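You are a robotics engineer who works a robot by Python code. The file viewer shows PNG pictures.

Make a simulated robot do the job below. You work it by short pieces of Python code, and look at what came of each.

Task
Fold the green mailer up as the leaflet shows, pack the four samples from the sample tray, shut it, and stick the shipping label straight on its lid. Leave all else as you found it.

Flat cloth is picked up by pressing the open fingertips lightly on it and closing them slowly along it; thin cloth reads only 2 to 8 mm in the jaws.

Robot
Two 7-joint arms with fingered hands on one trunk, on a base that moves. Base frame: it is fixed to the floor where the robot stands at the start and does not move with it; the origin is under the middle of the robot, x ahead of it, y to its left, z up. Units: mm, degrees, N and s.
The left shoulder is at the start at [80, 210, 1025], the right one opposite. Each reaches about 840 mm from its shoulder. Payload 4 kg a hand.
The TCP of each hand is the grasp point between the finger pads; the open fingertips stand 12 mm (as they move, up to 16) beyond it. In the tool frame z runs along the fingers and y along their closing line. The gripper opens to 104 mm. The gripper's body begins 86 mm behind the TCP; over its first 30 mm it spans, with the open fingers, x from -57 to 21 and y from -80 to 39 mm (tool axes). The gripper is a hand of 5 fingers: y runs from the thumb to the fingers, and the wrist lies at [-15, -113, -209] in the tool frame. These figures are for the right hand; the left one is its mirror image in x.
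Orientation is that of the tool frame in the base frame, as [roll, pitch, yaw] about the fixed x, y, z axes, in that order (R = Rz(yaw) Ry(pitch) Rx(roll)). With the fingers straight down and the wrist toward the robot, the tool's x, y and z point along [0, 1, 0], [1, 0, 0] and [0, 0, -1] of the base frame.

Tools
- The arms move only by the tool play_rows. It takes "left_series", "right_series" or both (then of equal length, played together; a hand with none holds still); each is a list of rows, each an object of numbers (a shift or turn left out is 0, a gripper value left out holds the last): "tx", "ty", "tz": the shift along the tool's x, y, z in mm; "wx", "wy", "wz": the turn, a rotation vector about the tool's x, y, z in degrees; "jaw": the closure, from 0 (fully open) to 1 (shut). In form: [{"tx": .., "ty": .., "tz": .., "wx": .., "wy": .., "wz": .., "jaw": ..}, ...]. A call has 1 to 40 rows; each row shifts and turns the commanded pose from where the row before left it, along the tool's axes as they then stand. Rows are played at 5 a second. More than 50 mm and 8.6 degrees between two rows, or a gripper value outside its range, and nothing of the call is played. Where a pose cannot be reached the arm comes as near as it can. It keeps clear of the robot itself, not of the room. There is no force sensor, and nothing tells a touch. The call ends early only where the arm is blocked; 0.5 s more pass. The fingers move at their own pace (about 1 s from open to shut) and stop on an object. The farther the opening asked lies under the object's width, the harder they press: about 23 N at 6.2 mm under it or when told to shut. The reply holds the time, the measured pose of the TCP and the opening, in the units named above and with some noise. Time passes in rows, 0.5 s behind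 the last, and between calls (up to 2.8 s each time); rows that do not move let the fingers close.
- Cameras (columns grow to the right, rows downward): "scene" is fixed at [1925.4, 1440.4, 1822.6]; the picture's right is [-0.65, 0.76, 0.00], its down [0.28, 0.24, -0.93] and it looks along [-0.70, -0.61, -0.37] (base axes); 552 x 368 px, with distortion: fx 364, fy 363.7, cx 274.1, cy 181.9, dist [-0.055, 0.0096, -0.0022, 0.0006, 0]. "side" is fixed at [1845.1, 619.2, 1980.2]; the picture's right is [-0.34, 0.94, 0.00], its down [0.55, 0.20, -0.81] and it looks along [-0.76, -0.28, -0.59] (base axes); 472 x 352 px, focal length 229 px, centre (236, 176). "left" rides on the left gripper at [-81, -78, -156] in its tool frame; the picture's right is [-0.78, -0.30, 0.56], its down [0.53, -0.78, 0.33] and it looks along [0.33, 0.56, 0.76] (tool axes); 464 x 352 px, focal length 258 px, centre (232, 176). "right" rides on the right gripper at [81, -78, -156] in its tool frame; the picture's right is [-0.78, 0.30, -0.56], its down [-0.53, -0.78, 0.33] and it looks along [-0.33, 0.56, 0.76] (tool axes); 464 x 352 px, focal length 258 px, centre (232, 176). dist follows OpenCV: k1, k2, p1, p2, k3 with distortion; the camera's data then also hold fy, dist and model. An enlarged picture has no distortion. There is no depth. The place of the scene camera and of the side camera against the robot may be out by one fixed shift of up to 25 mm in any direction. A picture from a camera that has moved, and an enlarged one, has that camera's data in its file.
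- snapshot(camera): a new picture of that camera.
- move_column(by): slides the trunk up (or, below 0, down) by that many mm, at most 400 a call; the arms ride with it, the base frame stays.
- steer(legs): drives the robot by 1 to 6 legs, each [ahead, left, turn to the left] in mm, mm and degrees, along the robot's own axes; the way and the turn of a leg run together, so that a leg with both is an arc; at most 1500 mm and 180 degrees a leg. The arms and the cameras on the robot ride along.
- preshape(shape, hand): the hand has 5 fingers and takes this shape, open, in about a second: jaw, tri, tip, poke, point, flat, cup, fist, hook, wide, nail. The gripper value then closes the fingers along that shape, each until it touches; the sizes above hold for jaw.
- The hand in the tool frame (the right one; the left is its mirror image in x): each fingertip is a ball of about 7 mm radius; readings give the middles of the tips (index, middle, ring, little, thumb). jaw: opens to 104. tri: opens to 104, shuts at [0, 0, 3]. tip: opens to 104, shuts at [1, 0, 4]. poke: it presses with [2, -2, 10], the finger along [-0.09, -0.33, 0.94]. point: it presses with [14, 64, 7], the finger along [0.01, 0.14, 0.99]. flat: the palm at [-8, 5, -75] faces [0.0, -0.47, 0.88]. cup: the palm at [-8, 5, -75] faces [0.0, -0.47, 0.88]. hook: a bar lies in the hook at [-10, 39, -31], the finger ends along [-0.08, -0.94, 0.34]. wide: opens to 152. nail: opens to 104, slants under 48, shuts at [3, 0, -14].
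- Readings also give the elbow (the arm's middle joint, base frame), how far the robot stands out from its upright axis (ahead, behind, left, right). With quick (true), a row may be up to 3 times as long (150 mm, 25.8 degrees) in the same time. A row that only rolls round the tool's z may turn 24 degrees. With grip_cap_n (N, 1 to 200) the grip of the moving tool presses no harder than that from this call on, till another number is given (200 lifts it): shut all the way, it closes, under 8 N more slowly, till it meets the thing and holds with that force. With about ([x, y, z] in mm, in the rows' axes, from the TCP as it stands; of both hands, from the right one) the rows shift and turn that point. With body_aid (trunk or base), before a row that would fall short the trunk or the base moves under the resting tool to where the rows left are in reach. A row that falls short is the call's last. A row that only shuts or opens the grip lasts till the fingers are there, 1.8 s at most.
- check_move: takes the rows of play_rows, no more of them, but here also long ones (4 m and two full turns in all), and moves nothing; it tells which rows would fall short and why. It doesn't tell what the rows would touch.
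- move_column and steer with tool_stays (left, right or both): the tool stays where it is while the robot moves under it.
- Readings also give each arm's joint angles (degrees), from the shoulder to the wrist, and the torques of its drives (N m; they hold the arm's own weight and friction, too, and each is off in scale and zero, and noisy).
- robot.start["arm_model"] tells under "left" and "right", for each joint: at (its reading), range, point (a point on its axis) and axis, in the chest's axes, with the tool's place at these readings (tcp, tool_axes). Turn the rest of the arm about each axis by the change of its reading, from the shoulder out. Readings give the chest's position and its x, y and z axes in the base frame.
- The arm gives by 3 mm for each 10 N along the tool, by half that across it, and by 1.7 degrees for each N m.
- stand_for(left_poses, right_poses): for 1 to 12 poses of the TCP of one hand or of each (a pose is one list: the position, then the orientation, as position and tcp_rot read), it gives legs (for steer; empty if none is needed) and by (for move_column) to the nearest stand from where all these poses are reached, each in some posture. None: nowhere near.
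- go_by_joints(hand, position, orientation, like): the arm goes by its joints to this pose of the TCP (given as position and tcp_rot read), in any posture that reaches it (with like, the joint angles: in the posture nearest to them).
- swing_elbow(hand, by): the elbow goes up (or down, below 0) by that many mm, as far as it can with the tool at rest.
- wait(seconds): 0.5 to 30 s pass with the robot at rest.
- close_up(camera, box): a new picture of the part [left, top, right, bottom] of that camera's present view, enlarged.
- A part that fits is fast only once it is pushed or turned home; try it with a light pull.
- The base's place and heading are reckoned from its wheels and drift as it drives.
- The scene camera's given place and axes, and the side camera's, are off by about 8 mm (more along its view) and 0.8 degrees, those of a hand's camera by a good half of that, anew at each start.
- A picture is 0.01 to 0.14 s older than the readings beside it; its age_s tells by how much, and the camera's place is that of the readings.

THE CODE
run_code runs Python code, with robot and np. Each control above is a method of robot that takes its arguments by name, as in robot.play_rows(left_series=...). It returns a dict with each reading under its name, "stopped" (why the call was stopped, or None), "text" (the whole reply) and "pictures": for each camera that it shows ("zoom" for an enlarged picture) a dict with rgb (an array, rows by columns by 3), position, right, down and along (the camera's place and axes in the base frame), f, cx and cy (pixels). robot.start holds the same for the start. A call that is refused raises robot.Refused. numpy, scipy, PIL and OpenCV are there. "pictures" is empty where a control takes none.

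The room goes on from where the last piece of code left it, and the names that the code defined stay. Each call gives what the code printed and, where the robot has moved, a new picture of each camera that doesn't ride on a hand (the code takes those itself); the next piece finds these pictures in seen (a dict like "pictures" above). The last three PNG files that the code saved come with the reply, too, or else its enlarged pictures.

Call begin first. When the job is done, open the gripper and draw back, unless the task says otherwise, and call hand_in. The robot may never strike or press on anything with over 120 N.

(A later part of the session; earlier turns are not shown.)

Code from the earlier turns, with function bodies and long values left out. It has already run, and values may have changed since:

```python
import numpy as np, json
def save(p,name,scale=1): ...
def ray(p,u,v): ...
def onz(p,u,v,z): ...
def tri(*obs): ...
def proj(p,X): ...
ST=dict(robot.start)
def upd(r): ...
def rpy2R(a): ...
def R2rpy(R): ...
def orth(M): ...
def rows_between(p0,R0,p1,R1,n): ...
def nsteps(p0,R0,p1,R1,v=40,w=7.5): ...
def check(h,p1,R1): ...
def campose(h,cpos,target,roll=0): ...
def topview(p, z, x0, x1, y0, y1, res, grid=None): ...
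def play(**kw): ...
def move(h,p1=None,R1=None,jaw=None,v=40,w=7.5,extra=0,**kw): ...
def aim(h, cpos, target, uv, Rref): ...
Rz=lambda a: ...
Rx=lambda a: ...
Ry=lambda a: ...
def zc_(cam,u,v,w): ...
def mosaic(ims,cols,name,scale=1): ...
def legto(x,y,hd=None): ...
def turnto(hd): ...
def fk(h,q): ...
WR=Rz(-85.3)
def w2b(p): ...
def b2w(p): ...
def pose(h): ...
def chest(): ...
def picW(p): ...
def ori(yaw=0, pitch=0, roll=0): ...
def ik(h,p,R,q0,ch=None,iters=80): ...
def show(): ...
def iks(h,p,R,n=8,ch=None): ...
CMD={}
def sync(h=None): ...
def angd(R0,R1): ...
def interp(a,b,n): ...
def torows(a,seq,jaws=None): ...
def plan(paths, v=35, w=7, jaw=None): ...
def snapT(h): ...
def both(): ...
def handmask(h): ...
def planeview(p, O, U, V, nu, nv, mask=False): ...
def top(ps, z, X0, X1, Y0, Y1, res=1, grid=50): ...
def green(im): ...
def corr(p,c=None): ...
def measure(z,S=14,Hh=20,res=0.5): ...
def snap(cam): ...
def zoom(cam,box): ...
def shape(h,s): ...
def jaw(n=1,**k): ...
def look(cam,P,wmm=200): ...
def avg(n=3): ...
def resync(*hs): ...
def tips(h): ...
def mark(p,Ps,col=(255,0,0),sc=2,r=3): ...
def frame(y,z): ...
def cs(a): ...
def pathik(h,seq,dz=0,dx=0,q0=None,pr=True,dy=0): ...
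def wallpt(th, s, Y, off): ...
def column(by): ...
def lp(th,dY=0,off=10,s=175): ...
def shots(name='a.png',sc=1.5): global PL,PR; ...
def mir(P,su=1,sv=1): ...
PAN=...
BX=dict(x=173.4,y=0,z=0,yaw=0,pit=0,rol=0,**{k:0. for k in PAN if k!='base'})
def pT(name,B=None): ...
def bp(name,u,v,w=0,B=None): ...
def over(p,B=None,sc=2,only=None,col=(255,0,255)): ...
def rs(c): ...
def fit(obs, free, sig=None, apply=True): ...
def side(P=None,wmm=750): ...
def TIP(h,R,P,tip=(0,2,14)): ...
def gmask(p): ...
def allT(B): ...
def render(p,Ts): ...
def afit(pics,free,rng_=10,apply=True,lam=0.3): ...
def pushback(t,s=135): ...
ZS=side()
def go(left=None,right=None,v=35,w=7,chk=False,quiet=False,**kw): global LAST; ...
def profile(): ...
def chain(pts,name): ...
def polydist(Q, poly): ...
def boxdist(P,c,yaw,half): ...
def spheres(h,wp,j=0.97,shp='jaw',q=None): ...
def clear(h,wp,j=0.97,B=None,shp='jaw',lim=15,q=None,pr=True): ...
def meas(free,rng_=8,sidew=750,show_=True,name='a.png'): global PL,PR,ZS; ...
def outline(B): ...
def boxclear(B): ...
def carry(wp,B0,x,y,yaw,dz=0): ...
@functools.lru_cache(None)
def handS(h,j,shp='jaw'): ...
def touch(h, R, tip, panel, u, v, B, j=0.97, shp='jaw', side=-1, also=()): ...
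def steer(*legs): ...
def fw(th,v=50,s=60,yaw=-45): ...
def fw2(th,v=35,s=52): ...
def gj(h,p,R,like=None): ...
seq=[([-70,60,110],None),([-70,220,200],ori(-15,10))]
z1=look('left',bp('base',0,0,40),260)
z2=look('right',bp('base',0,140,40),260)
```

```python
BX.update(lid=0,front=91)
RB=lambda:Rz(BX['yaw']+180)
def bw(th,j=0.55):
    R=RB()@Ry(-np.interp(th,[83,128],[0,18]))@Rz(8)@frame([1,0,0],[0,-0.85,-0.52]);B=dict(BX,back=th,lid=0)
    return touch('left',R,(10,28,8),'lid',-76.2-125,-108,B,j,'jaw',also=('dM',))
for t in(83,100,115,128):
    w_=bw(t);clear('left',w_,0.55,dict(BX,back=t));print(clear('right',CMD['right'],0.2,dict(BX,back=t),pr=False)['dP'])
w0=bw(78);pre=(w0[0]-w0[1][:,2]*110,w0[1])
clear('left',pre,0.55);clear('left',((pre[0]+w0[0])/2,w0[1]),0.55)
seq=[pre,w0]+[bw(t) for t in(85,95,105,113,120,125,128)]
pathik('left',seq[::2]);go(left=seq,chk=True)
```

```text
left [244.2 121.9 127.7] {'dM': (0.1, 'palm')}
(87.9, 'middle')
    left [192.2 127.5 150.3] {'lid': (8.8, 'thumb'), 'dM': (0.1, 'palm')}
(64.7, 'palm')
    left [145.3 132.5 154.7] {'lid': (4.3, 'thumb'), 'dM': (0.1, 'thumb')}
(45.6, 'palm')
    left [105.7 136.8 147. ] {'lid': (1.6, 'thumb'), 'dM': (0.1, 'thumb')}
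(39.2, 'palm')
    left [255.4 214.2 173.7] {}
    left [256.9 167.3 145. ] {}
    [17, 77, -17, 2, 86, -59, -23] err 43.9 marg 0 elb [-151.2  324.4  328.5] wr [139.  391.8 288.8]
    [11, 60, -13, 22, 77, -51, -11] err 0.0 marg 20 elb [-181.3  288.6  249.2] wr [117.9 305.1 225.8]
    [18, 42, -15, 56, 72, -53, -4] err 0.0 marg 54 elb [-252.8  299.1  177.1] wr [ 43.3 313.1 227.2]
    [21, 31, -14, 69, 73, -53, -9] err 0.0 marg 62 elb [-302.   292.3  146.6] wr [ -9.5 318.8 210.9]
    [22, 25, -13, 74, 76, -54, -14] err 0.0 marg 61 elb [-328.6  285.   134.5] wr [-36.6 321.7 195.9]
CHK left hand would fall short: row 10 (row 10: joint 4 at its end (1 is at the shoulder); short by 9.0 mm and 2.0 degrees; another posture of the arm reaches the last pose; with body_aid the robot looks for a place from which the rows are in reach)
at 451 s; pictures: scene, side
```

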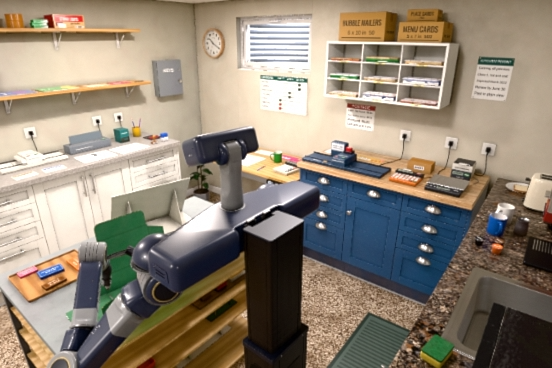

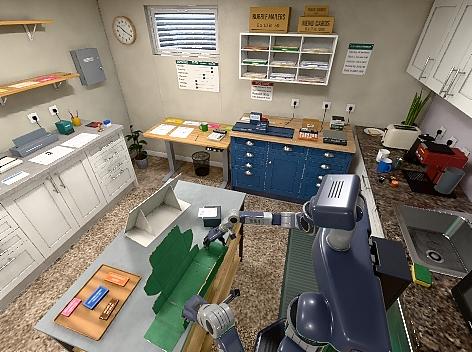

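```python
FING=('index','middle','ring','little')
def touch(h,R,tip,panel,u,v,B,j=0.97,shp='jaw',side=-1,also=(),parts=None,o0=120):
    T=pT(panel,B);n=T[:3,2]*side;P=bp(panel,u,v,0,B)-R@np.array(tip,float)
    nm,A=handS(h,round(float(j),2),shp)
    if parts is not None:A=A[np.isin(nm,parts)]
    Ts=[(pT(k,B),PAN[k][3]) for k in(panel,)+tuple(also)]
    def dist(o):
        Q=P+n*o+A[:,:3]@R.T
        return min((polydist((Q-Tk[:3,3])@Tk[:3,:3],poly)-A[:,3]).min() for Tk,poly in Ts)
    o=o0
    while o>-20:
        d=dist(o)
        if d<0.15:break
        o-=max(0.15,d*0.9)
    return (P+n*o,R)
def bw(th,j=0.6):
    R=RB()@Ry(-np.interp(th,[83,128],[-3,28]))@Rz(-3)@frame([1,0,0],[0,-0.96,-0.28]);B=dict(BX,back=th,lid=0)
    return touch('left',R,(10,26,8),'lid',-76.2-135,-108,B,j,'jaw',also=('dM',),parts=FING,o0=40)
for t in(83,100,115,128):
    w_=bw(t);clear('left',w_,0.6,dict(BX,back=t))
w0=bw(77);pre=(w0[0]-w0[1][:,2]*105,w0[1])
clear('left',pre,0.6);clear('left',((pre[0]+w0[0])/2,w0[1]),0.6);clear('left',w0,0.6)
seq=[(pre[0]+[-120,20,30],pre[1]),pre,w0]+[bw(t) for t in(85,95,105,113,120,125,128)]
pathik('left',seq[::2]);go(left=seq,chk=True)
```

```text
left [162.  139.3 148.9] {'lid': (0.0, 'index'), 'dM': (-0.7, 'palm')}
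    left [119.7 143.8 145.5] {'lid': (0.0, 'middle'), 'dM': (0.3, 'middle')}
    left [ 84.6 147.6 132.5] {'lid': (0.0, 'middle'), 'dM': (0.3, 'middle')}
    left [ 57.5 150.5 114.2] {'lid': (0.1, 'middle'), 'dM': (0.0, 'ring')}
    left [194.7 237.1 174. ] {}
    left [185.9 187.4 159.5] {}
    left [177.2 137.7 145. ] {'dM': (5.4, 'palm')}
    [48, 48, -38, 56, 101, -79, 2] err 0.0 marg 36 elb [-290.   406.4  202.1] wr [ -2.4 477.2 253.5]
    [17, 58, -15, 20, 91, -69, -15] err 0.0 marg 18 elb [-193.6  312.1  239.5] wr [100.1 357.9 194.4]
    [20, 44, -11, 43, 88, -71, -15] err 0.0 marg 41 elb [-246.7  308.7  184.1] wr [ 48.9 363.4 182.4]
    [22, 33, -7, 52, 92, -73, -29] err 0.0 marg 42 elb [-290.4  295.2  152.9] wr [  1.1 368.5 145.8]
    [21, 28, -3, 53, 96, -76, -41] err 0.0 marg 39 elb [-311.9  285.6  141.1] wr [-25.1 371.3 113.8]
CHK left hand would fall short: row 15 (row 15: joint 4 at its end (1 is at the shoulder); short by 29.0 mm and 0.0 degrees; another posture of the arm reaches the last pose; with body_aid the robot looks for a place from which the rows are in reach)
at 451 s; pictures: scene, side
```

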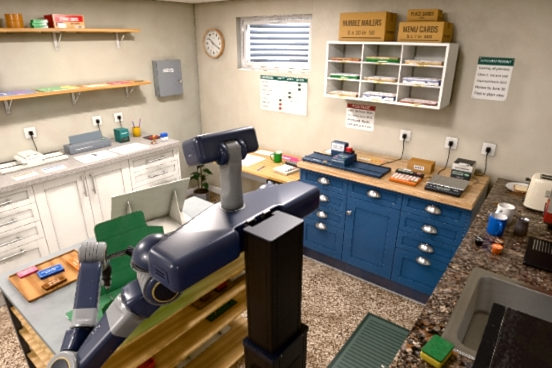

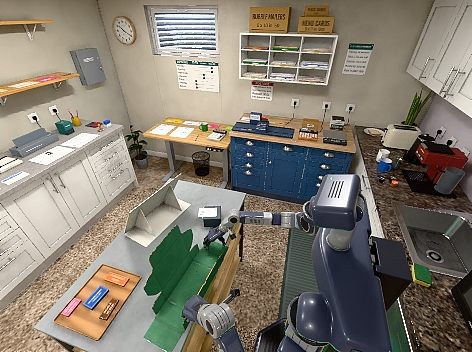

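```python
p=CMD['right'][0]
go(right=[([p[0],p[1],50],None),([p[0]-60,p[1]-20,170],ori(30))],left=[([-80,260,220],None)])
steer([55,0,0]);resync()
meas(['x','y','yaw','back','lid'],show_=False)
H=bp('base',-5,225,14);RH=ori(50)
clear('right',(H,RH),0.0,dict(BX,back=128),lim=25)
w0=bw(77);pre=(w0[0]-w0[1][:,2]*100,w0[1])
seq=[(pre[0]+[-120,20,30],pre[1]),pre,w0]+[bw(t) for t in(85,95,105,113,120,125,128)]
if go(left=seq,chk=True):
    jaw(right=0,left=0.6)
    go(right=[([H[0],H[1],45],RH)]);go(right=[([H[0],H[1],24],None),([H[0],H[1],9],None)],v=10)
    go(left=seq[:2]);go(left=seq[2],v=20)
    meas([])
```

```text
left at [-79.4 261.3 221.1] dev [0.6 1.3 1.1] ang 0.5 w 2.8 J [76, 54, -66, 124, 61, -85, 7]
right at [ -17.4 -225.6  166.5] dev [ 1.2  0.  -3.5] ang 0.2 w 85.2 J [64, 55, -67, 101, 62, -78, -9]
resync left [-0.9  0.2  0.7] 0.0
resync right [-0.3  0.4  0.1] 0.05
{'x': 72.8, 'y': 36.2, 'yaw': -186.1, 'back': 82.2, 'lid': 0.9} cost 13156
    right [  53.8 -188.1   17. ] {'ebP': (-8.9, 'middle'), 'dP': (20.2, 'palm'), 'sP': (-0.5, 'index'), 'rP': (7.2, 'ring'), 'iP': (1.5, 'thumb'), 'table': (2.5, 'index')}
CHK every row is in reach
right w 98.3 tips [[5.6, 58.7, 2.6], [-10.9, 58.9, 4.7], [-27.1, 59.2, -0.2], [-43.2, 57.3, -19.8], [0.1, -59.5, 0.9]]
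left w 40.5 tips [[-6.3, 28.1, 4.2], [10.7, 28.6, 4.3], [28.0, 28.9, -0.2], [42.4, 30.7, -12.1], [0.2, -28.7, 2.6]]
right at [  55.  -189.8   44.7] dev [ 1.2 -1.7 -0.3] ang 0.4 w 98.3 J [58, 46, -74, 83, 67, -66, -40]
right at [  55.8 -187.5   17.6] dev [2.  0.5 8.6] ang 1.6 w 97.0 J [59, 43, -76, 80, 67, -62, -44]
left at [193.5 233.8 172.5] dev [-1.1 -0.6 -0.2] ang 0.3 w 40.7 J [37, 58, -42, 33, 111, -74, -11]
left at [176.6 137.5 145.1] dev [-1.3 -2.2  0.1] ang 0.1 w 40.7 J [36, 48, -48, 48, 109, -62, -5]
at 473 s; pictures: scene, side, a.png
```

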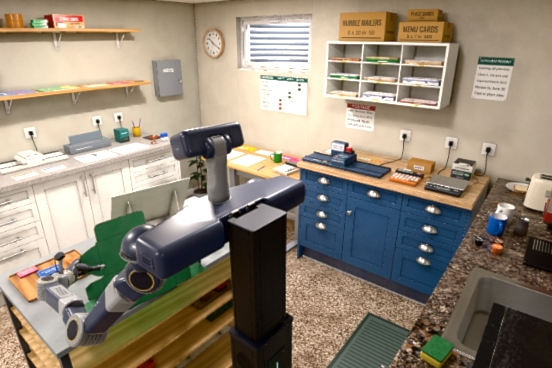

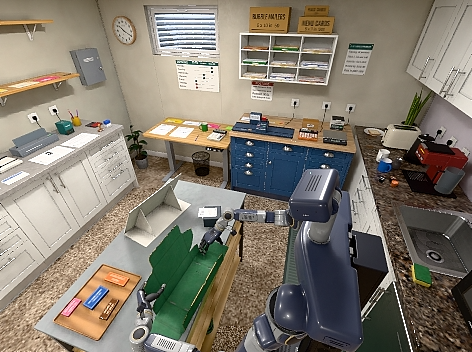

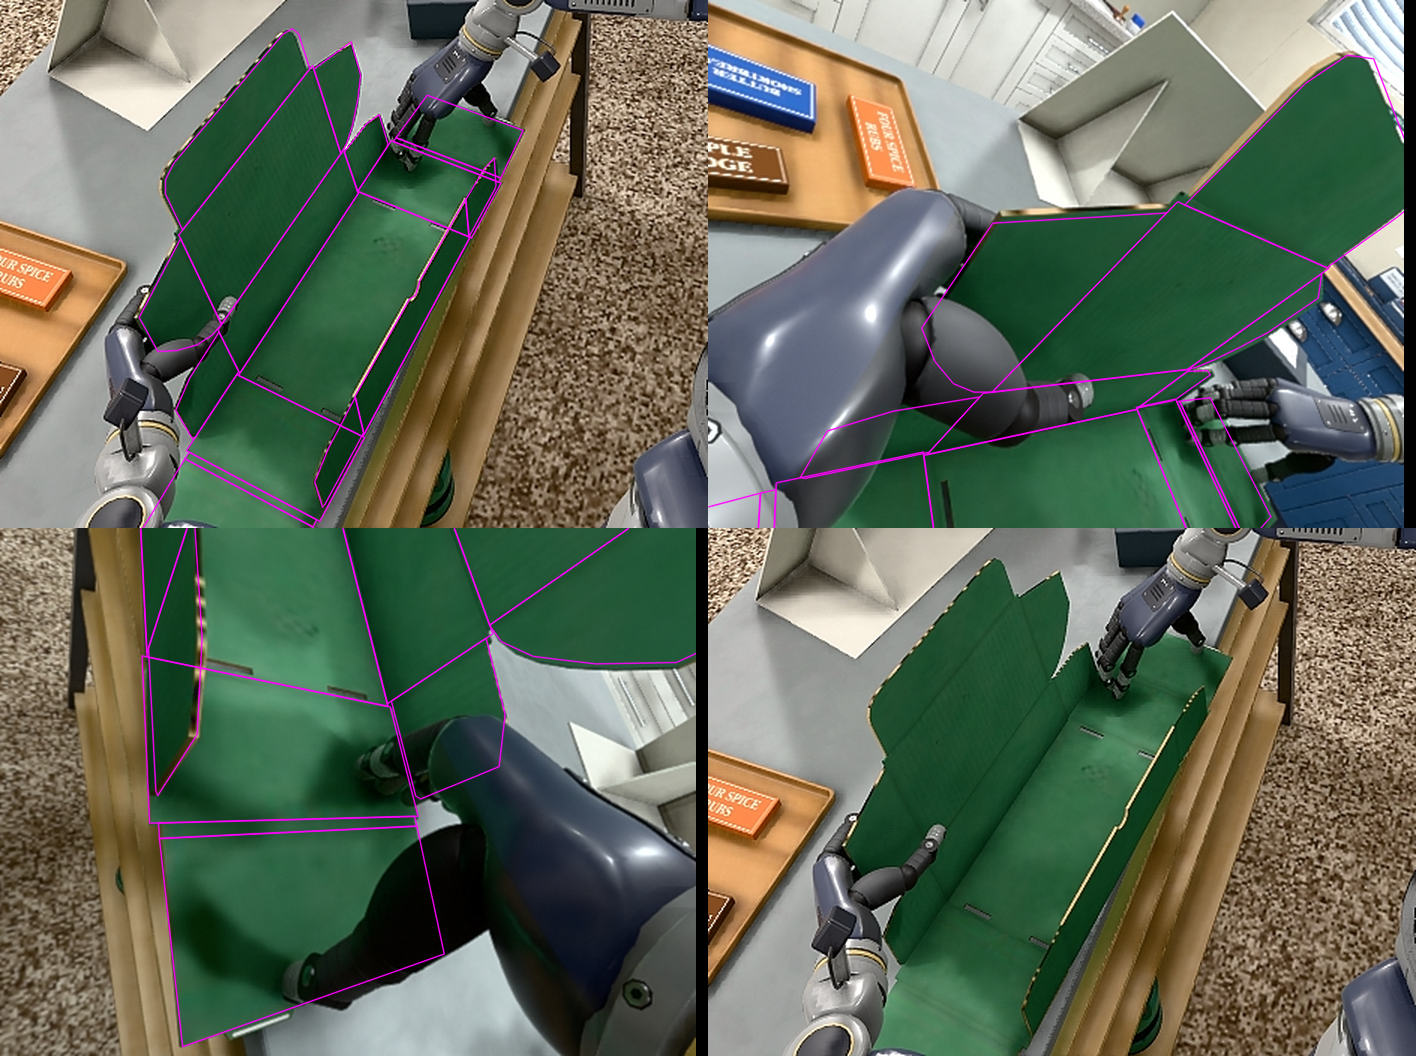

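```python
H=bp('base',0,248,14);RH=ori(25)
o=clear('right',(H,RH),0.25,dict(BX,back=129),lim=25)
p=CMD['right'][0]
go(right=[([p[0],p[1],40],None),([H[0],H[1],40],RH)],v=20);jaw(right=0.25)
go(right=[([H[0],H[1],24],None),([H[0],H[1],9],None)],v=10)
go(left=seq[3:],v=12)
BX.update(back=122,lid=6);meas(['x','y','yaw','back','lid','dM'],name='b.png')
```

```text
right [  46.3 -210.4   17. ] {'ebP': (17.1, 'index'), 'sP': (11.6, 'index'), 'rP': (5.9, 'index'), 'iP': (-0.5, 'index'), 'table': (2.5, 'index')}
right at [  48.  -210.4   39.8] dev [ 1.6  0.  -0.2] ang 0.2 w 104.3 J [66, 38, -78, 94, 45, -63, -12]
right w 81.0 tips [[5.6, 46.5, 4.5], [-10.8, 45.6, 4.6], [-28.6, 47.2, 0.5], [-42.2, 47.8, -13.9], [0.4, -44.7, 3.4]]
right at [  47.5 -210.1   19. ] dev [ 1.2  0.3 10. ] ang 0.6 w 76.8 J [66, 36, -78, 90, 44, -60, -14]
left at [ 58.2 153.5 115.7] dev [0.  0.9 1.5] ang 0.5 w 40.6 J [54, 20, -44, 67, 111, -72, -43]
{'x': 71.7, 'y': 34.6, 'yaw': -186.1, 'back': 124.8, 'lid': 5.1, 'dM': -3.3} cost 11776
at 483 s; pictures: scene, side, b.png
```

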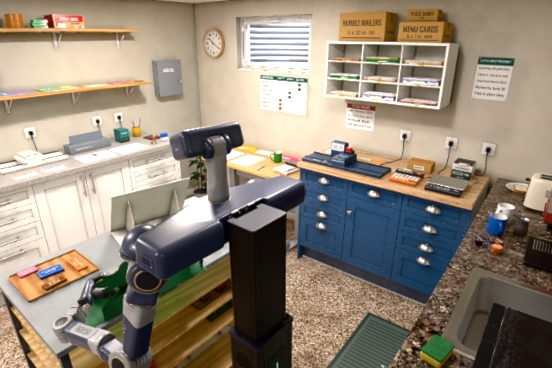

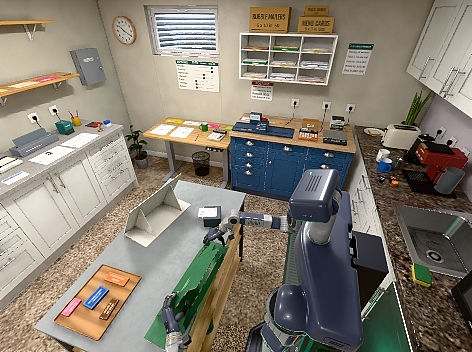

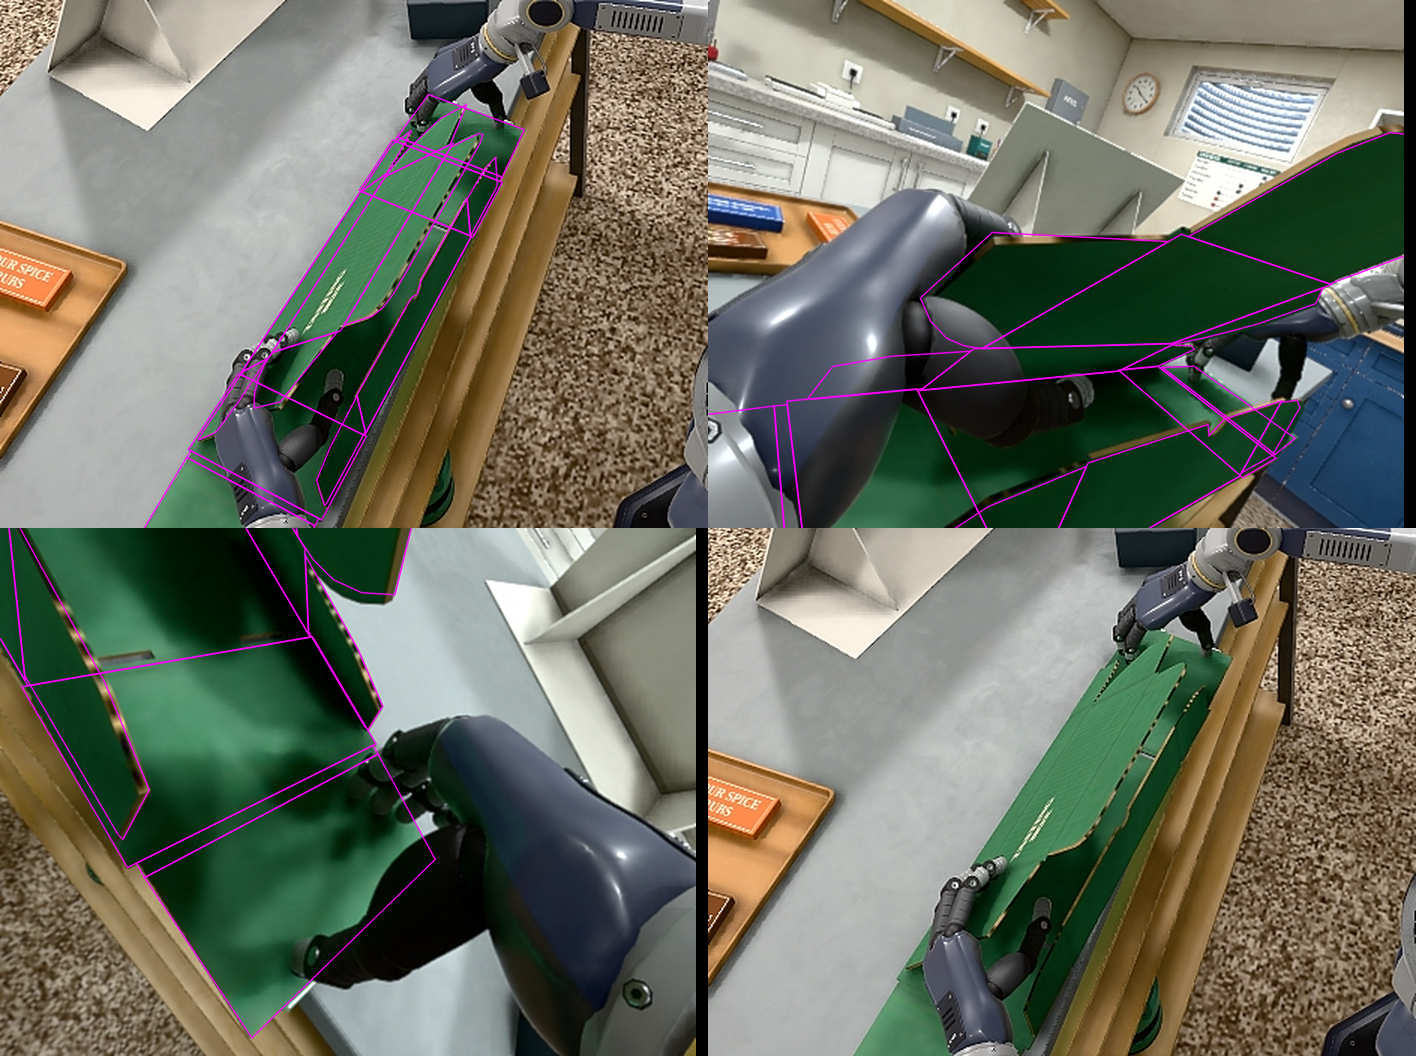

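```python
BX['dM']=0
w1=bw(84)
go(left=[bw(t) for t in(120,110,100,92,84)],v=14)
go(left=[(w1[0]-w1[1][:,2]*105,None),([20,270,190],ori(-45,15))],v=25)
BX.update(back=89,lid=0);meas(['x','y','yaw','back','lid'])
```

```text
left at [159.5 141.  150.9] dev [0.5 0.8 1.9] ang 0.3 w 41.0 J [39, 44, -48, 55, 106, -62, -3]
left at [ 19.1 269.8 190.5] dev [-0.9 -0.2  0.5] ang 0.3 w 41.0 J [77, 45, -62, 107, 76, -77, -33]
{'x': 72.3, 'y': 33.5, 'yaw': -186.1, 'back': 92.0, 'lid': 1.2} cost 15468
at 489 s; pictures: scene, side, a.png
```

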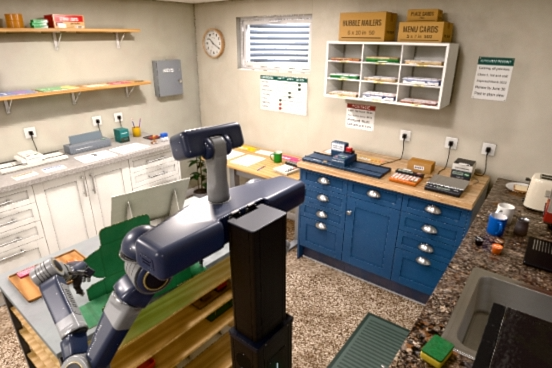

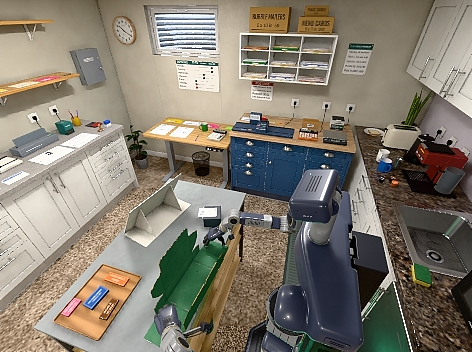

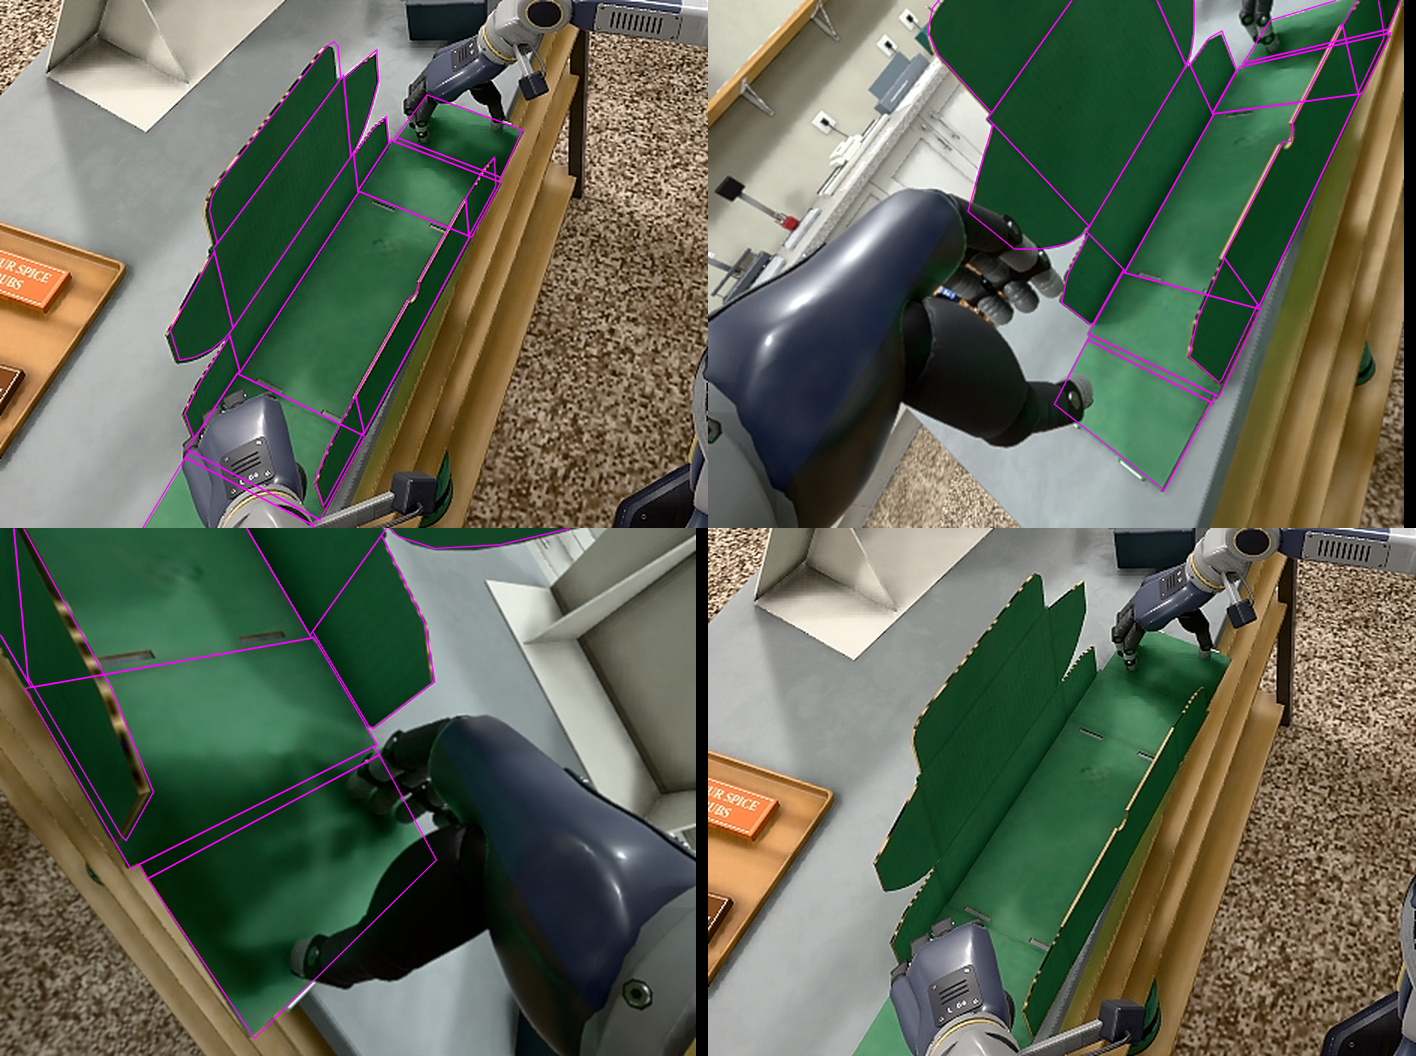

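```python
def earpose(h,name,th,yaw,pitch=30,s=54,hgt=42):
    sg=1 if name[-1]=='P' else -1;su=1 if name[1]=='f' else -1
    R=RB()@ori(yaw*(1 if h=='left' else -1),pitch);B=dict(BX,**{name:th})
    return touch(h,R,(-13 if h=='left' else 13,62,5),name,su*(76.2+hgt),sg*(117.5+s),B,0,'point',parts=('index',),o0=40)
def earpath(h,name,ths):
    out=[]
    for t in ths:
        yaw=np.interp(t,[0,50,90,125],[-85,-75,-55,-45]) if name[1]=='b' else np.interp(t,[0,50,90,125],[-25,-55,-85,-100])
        out.append(earpose(h,name,t,yaw))
    return out
ths=[-15,0,15,30,45,60,75,90,105,120]
for name in('ebM','efM'):
    seq=earpath('left',name,ths)
    for t,w_ in zip(ths,seq):clear('left',w_,0,dict(BX,**{name:max(t,0)}),'point',lim=12)
    pathik('left',seq[::3])
```

```text
left [207.3 243.   19.3] {}
    left [190.  250.8  18.7] {'ebM': (0.0, 'index')}
    left [171.8 253.8  18.2] {'ebM': (0.0, 'index')}
    left [154.6 252.9  17.7] {'ebM': (0.0, 'index')}
    left [138.2 248.1  17.2] {'ebM': (0.0, 'index')}
    left [120.6 240.   16.8] {'ebM': (0.0, 'index')}
    left [104.  228.2  16.6] {'ebM': (0.0, 'index')}
    left [ 90.8 213.6  16.4] {'ebM': (0.0, 'index')}
    left [ 84.4 198.1  16.4] {'ebM': (0.0, 'index')}
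    left [ 81.8 182.2  16.5] {'efM': (9.3, 'thumb'), 'ebM': (0.0, 'index')}
    [2, 85, -43, 2, 101, -106, -154] err 600.1 marg 0 elb [-73.1 254.1 377. ] wr [226.8 233.4 373.5]
    [18, 77, -26, 2, 89, -94, -135] err 312.3 marg 0 elb [-95.9 326.4 331. ] wr [194. 394. 289.]
    [42, 38, -35, 49, 88, -80, -95] err 0.0 marg 35 elb [-247.9  355.9  168.4] wr [ 44.  422.6 141. ]
    [47, 18, -36, 75, 75, -65, -80] err 0.0 marg 50 elb [-325.6  301.7  126.5] wr [-29.6 352.3 141. ]
    left [-49.9 250.3  18.7] {}
    left [-35.8 253.3  18.5] {'efM': (0.0, 'index')}
    left [-14.7 258.5  18.2] {'efM': (0.0, 'index')}
    left [  6.5 258.9  18. ] {'efM': (0.0, 'index')}
    left [ 26.9 254.7  17.8] {'efM': (0.0, 'index')}
    left [ 46.7 246.5  17.6] {'efM': (0.0, 'index')}
    left [ 64.5 234.2  17.5] {'efM': (0.0, 'index')}
    left [ 78.6 218.5  17.4] {'efM': (0.0, 'index')}
    left [ 84.  202.3  17.4] {'efM': (0.0, 'index')}
    left [ 85.5 186.   17.4] {'efM': (0.0, 'index')}
    [49, -15, -6, 104, 65, -73, -85] err 0.0 marg 42 elb [-439.5  167.4  133.9] wr [-215.8  368.   143.2]
    [47, 7, -11, 85, 68, -84, -87] err 0.0 marg 31 elb [-362.3  253.2  117.1] wr [-114.9  422.1  142.5]
    [45, 40, -42, 47, 92, -89, -101] err 0.0 marg 26 elb [-248.3  373.6  177.2] wr [ 43.5 436.5 141.9]
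    [15, 66, -31, 2, 86, -102, -130] err 74.2 marg 0 elb [-114.7  311.4  276.7] wr [164.1 361.7 175.9]
at 489 s; pictures: none, as the robot has not moved
```

```python
def reach(h,wp,dz=0,dx=0):
    c,C=chest();sh=c+[dx,0,dz]+C@np.array([77,210 if h=='left' else -210,0]);w=wp[0]+wp[1]@np.array([15 if h=='left' else -15,-113,-209])
    return np.linalg.norm(w-sh)
def others(o,skip): 
    k=min((k for k in o if k not in skip),key=lambda k:o[k][0]);return k,o[k]
for yaw in(-45,-55,-65,-75):
    for pit in(5,15,25):
        w_=earpose('left','ebM',0,yaw,pit,58,38);w2=earpose('left','ebM',-14,yaw,pit,58,38)
        o=clear('left',w_,0,BX,'point',pr=False);o2=clear('left',w2,0,BX,'point',pr=False)
        print(yaw,pit,round(reach('left',w2)),round(reach('left',w2,-100)),o['ebM'],others(o,['ebM']),o2['ebM'],others(o2,['ebM']),(w_[0]+w_[1]@[-13,62,5]))
```

```text
-45 5 512 486 (0.0, 'index') ('dM', (26.0, 'palm')) (-4.1, 'thumb') ('dM', (20.0, 'palm')) [179.9 198.5  41.5]
-45 15 518 486 (0.0, 'index') ('sM', (33.7, 'index')) (-5.1, 'thumb') ('dM', (31.1, 'index')) [183.2 198.1  41.6]
-45 25 532 493 (0.1, 'index') ('iM', (34.1, 'thumb')) (-2.9, 'thumb') ('rM', (34.7, 'thumb')) [187.7 197.6  41.8]
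-55 5 543 519 (0.0, 'index') ('dM', (28.6, 'palm')) (-0.1, 'thumb') ('dM', (25.0, 'palm')) [179.  198.6  41.5]
-55 15 552 522 (0.0, 'index') ('sM', (33.1, 'index')) (0.3, 'thumb') ('table', (34.6, 'index')) [181.6 198.3  41.5]
-55 25 569 532 (0.1, 'index') ('iM', (34.0, 'thumb')) (3.3, 'thumb') ('iM', (34.6, 'thumb')) [184.6 198.   41.7]
-65 5 574 552 (0.0, 'index') ('dM', (31.2, 'palm')) (4.0, 'thumb') ('dM', (29.8, 'palm')) [177.9 198.7  41.4]
-65 15 587 559 (0.0, 'index') ('sM', (32.5, 'index')) (5.4, 'thumb') ('table', (34.5, 'index')) [179.9 198.5  41.5]
-65 25 606 572 (0.0, 'index') ('sM', (33.1, 'index')) (8.2, 'thumb') ('table', (34.7, 'index')) [181.7 198.3  41.6]
-75 5 605 584 (0.0, 'index') ('sM', (31.7, 'index')) (8.4, 'thumb') ('dM', (34.4, 'index')) [176.7 198.8  41.4]
-75 15 622 596 (0.0, 'index') ('sM', (32.0, 'index')) (10.5, 'thumb') ('table', (34.5, 'index')) [177.9 198.7  41.4]
-75 25 643 611 (0.0, 'index') ('sM', (32.3, 'index')) (13.0, 'thumb') ('table', (34.6, 'index')) [179.1 198.5  41.5]
at 489 s; pictures: none, as the robot has not moved
```

```python
def earpath(h,name,ths):
    out=[]
    for t in ths:
        yaw=np.interp(t,[0,50,90,125],[-62,-62,-55,-45]) if name[1]=='b' else np.interp(t,[0,50,90,125],[-25,-50,-75,-88])
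        out.append(earpose(h,name,t,yaw,15,56,38))
    return out
ths=[-9,0,15,30,45,60,75,90,100,110,120]
seq=earpath('left','ebM',ths);pre=(seq[0][0]+[0,50,5],seq[0][1]);pre0=(pre[0]+[-90,10,80],pre[1])
for w_ in[pre0,pre]+interp(pre,seq[0],3):clear('left',w_,0,BX,'point',lim=12)
for t,w_ in zip(ths,seq):clear('left',w_,0,dict(BX,ebM=max(t,0)),'point',lim=12)
if go(left=[pre0,pre]+seq,chk=True):
    shape('left','point');jaw(left=0)
    go(left=[pre0,pre],v=30);go(left=seq[0],v=15);go(left=seq[1:],v=10)
    BX.update(ebM=118);meas(['x','y','yaw','back','ebM'])
```

```text
left [ 89.2 313.7 115.6] {}
    left [179.2 303.7  35.6] {}
    left [179.2 287.   34. ] {}
    left [179.2 270.3  32.3] {'ebM': (10.0, 'index')}
    left [179.2 253.7  30.6] {'ebM': (0.7, 'thumb')}
    left [179.2 253.7  30.6] {'ebM': (0.7, 'thumb')}
    left [169.5 258.   30.3] {'ebM': (0.0, 'index')}
    left [152.  261.2  29.7] {'ebM': (0.0, 'index')}
    left [135.  259.2  29.1] {'ebM': (0.0, 'index')}
    left [121.2 253.9  28.6] {'ebM': (0.0, 'index')}
    left [107.3 244.7  28.2] {'ebM': (0.0, 'index')}
    left [ 95.2 232.5  28. ] {'ebM': (0.0, 'index')}
    left [ 86.5 218.1  27.8] {'ebM': (0.0, 'index')}
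    left [ 81.6 207.4  27.8] {'ebM': (0.0, 'index')}
    left [ 78.5 196.4  27.8] {'ebM': (0.0, 'index')}
    left [ 77.1 185.3  27.9] {'ebM': (0.0, 'index')}
CHK every row is in reach
left w 96.3 tips [[-14.0, 62.8, -0.9], [10.2, -6.5, -57.2], [24.6, -10.1, -61.4], [37.1, -10.6, -67.6], [-17.6, 30.7, -26.9]]
left at [178.9 304.   37.8] dev [-0.4  0.4  2.2] ang 0.3 w 96.3 J [34, 63, -51, 20, 99, -77, -98]
left at [179.  254.2  31.8] dev [-0.3  0.6  1.2] ang 0.1 w 96.3 J [34, 59, -54, 30, 98, -72, -91]
left at [ 76.5 187.2  26.3] dev [-0.7  1.9 -1.6] ang 0.3 w 0.0 J [61, 34, -70, 82, 71, -58, -54]
{'x': 66.1, 'y': 34.1, 'yaw': -185.1, 'back': 90.5, 'ebM': 118.0} cost 16630
at 500 s; pictures: scene, side, a.png
```

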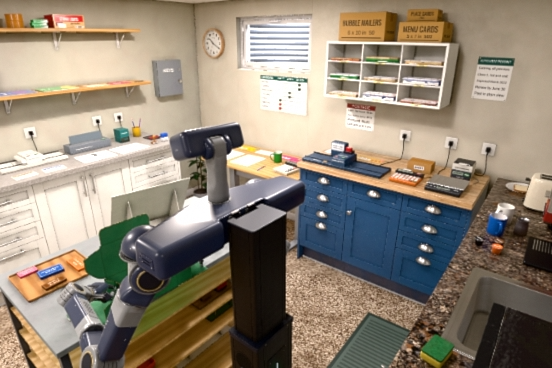

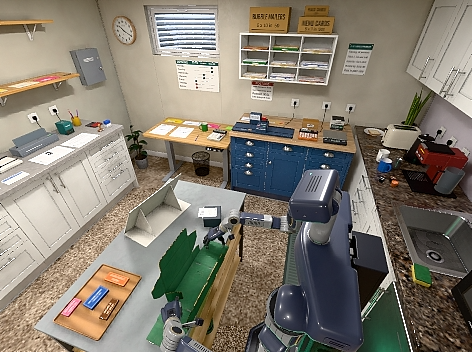

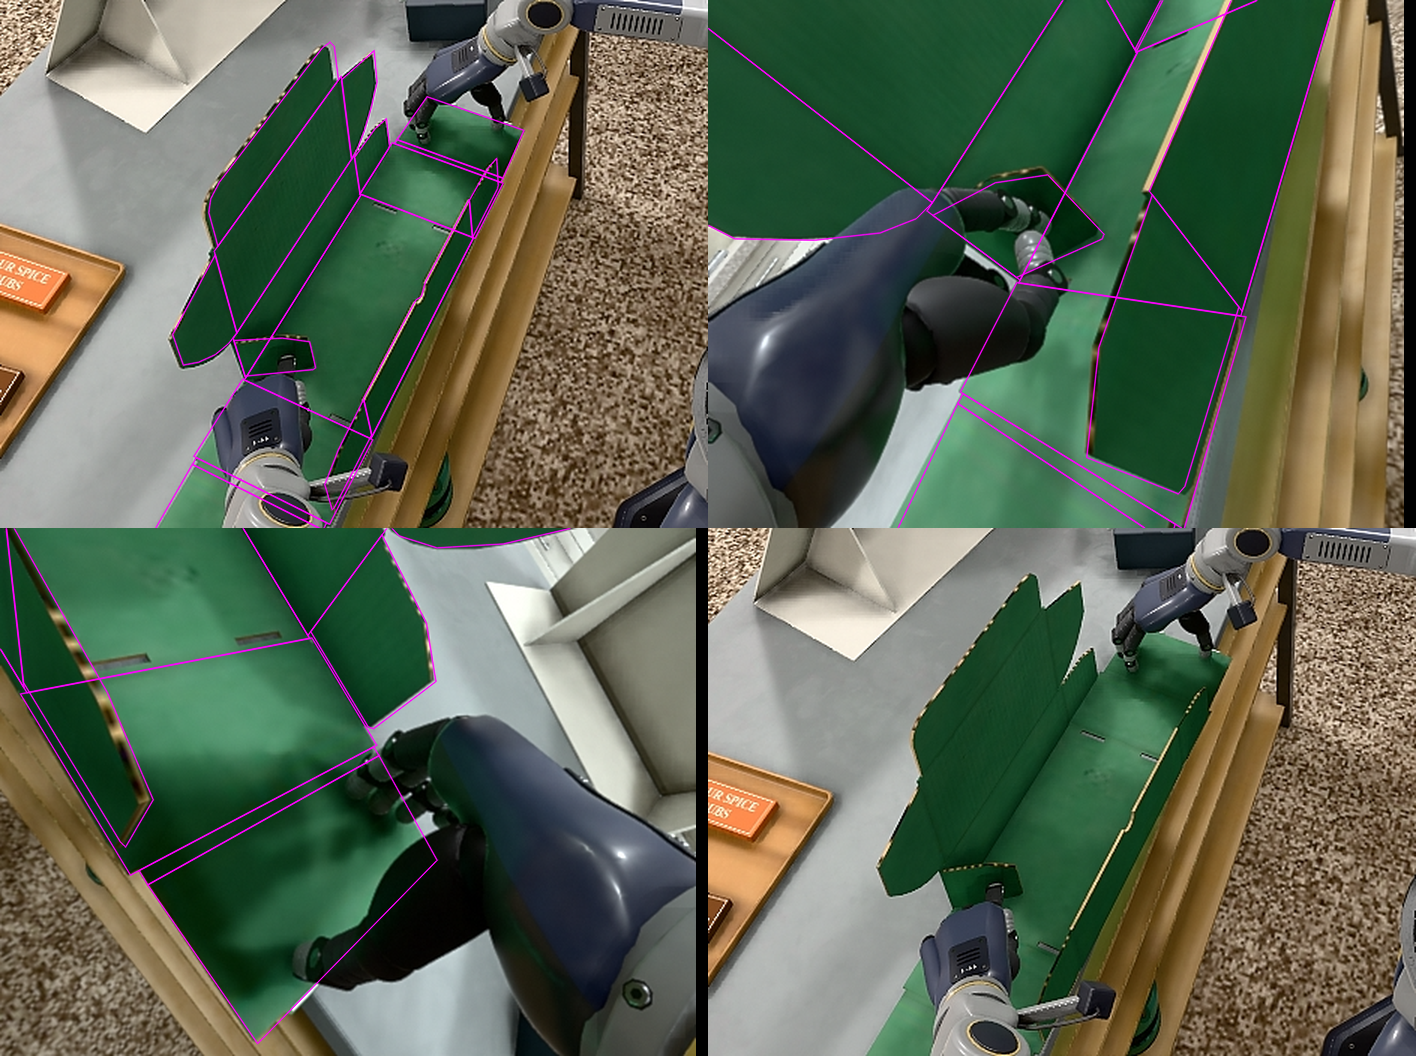

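```python
go(left=earpath('left','ebM',[105,90,75,60]),v=15)
p=CMD['left'][0]
go(left=[(p+[-20,50,40],None),([20,300,110],RB()@ori(-50,15))])
BX.update(ebM=82,front=89);meas(['x','y','yaw','back','ebM'])
```

```text
left at [ 98.4 247.4  30.5] dev [0.1 1.6 1.1] ang 0.3 w 0.0 J [54, 45, -62, 63, 88, -70, -76]
left at [ 20.2 300.4 107.9] dev [ 0.2  0.4 -2.1] ang 0.3 w 0.0 J [79, 41, -66, 91, 82, -78, -59]
{'x': 66.1, 'y': 35.5, 'yaw': -185.1, 'back': 89.3, 'ebM': 82.1} cost 12737
at 503 s; pictures: scene, side, a.png
```

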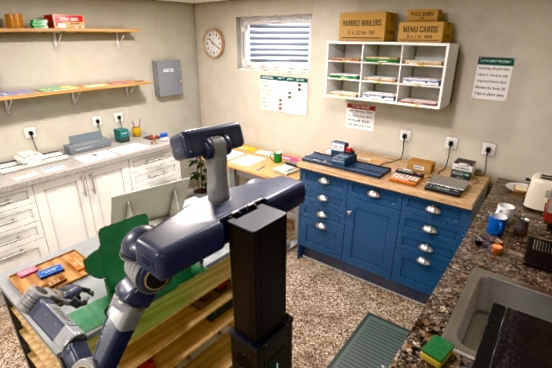

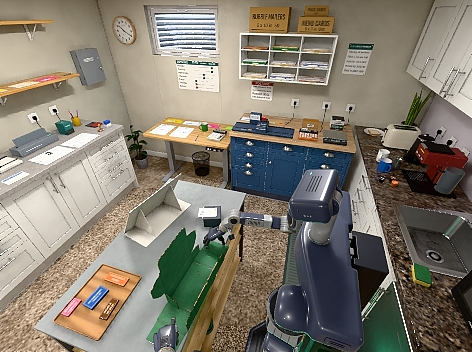

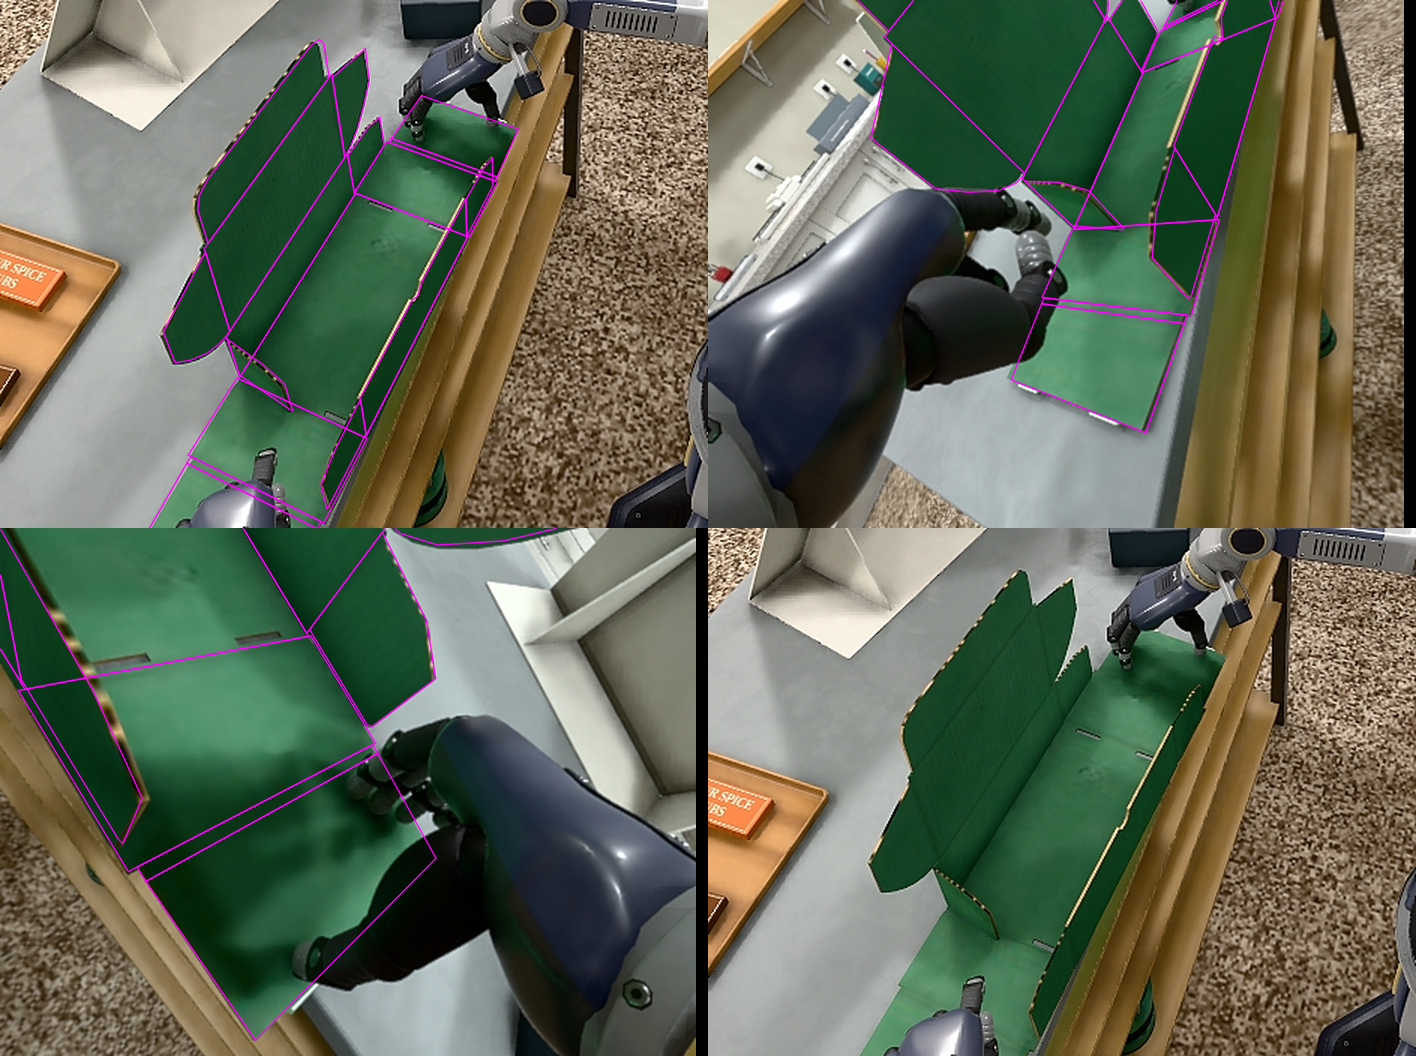

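```python
ths=[-20,0,15,30,45,60,75,90,100,110,121]
seq=earpath('left','efM',ths);pre=(seq[0][0]+[-5,30,75],seq[0][1])
for w_ in interp(CMD['left'],pre,3)+interp(pre,seq[0],3):clear('left',w_,0,BX,'point',lim=12)
for t,w_ in zip(ths,seq):clear('left',w_,0,dict(BX,efM=max(t,0)),'point',lim=12)
if go(left=[pre]+seq,chk=True):
    go(left=[pre,seq[0]],v=25);go(left=seq[1:],v=10)
    BX.update(efM=120);meas(['x','y','yaw'],name='b.png')
    go(left=earpath('left','efM',[105,90,75,60]),v=15)
    p=CMD['left'][0]
    go(left=[(p+[0,50,40],None),([20,300,110],RB()@ori(-50,15))])
    BX.update(efM=82);meas(['x','y','yaw','back'])
```

```text
left [-11.9 294.3 108.1] {}
    left [-43.8 288.5 106.2] {}
    left [-75.7 282.8 104.3] {}
    left [-74.  272.8  79.3] {}
    left [-72.3 262.8  54.3] {}
    left [-70.7 252.8  29.3] {}
    left [-70.7 252.8  29.3] {}
    left [-51.6 257.9  29.6] {'efM': (0.0, 'index')}
    left [-30.9 263.   29.9] {'efM': (0.0, 'index')}
    left [-10.1 263.4  30.1] {'efM': (0.0, 'index')}
    left [  9.5 259.4  30.3] {'efM': (0.0, 'index')}
    left [ 28.5 251.9  30.5] {'efM': (0.0, 'index')}
    left [ 45.4 240.9  30.7] {'efM': (0.0, 'index')}
    left [ 58.8 226.9  30.8] {'efM': (0.0, 'index')}
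    left [ 62.9 216.7  30.8] {'efM': (0.0, 'index')}
    left [ 65.2 206.4  30.8] {'efM': (0.0, 'index')}
    left [ 65.7 195.3  30.7] {'efM': (0.0, 'index'), 'ebM': (2.3, 'middle')}
CHK every row is in reach
left at [-72.4 255.7  29.9] dev [-1.8  2.9  0.6] ang 0.3 w 0.0 J [88, -21, -40, 115, 38, -87, -78]
left at [ 67.1 196.1  30.5] dev [ 1.3  0.9 -0.2] ang 0.4 w 0.0 J [40, 47, -53, 55, 87, -88, -92]
{'x': 69.4, 'y': 33.6, 'yaw': -185.7} cost 14191
left at [ 33.1 251.4  30.7] dev [-1.2  0.9  0.2] ang 0.4 w 96.3 J [65, 29, -55, 81, 72, -79, -72]
left at [ 19.1 301.  109.6] dev [-0.9  1.  -0.4] ang 0.2 w 96.3 J [72, 34, -51, 91, 75, -87, -61]
{'x': 69.0, 'y': 34.1, 'yaw': -185.7, 'back': 89.2} cost 12646
at 514 s; pictures: scene, side, b.png, a.png
```

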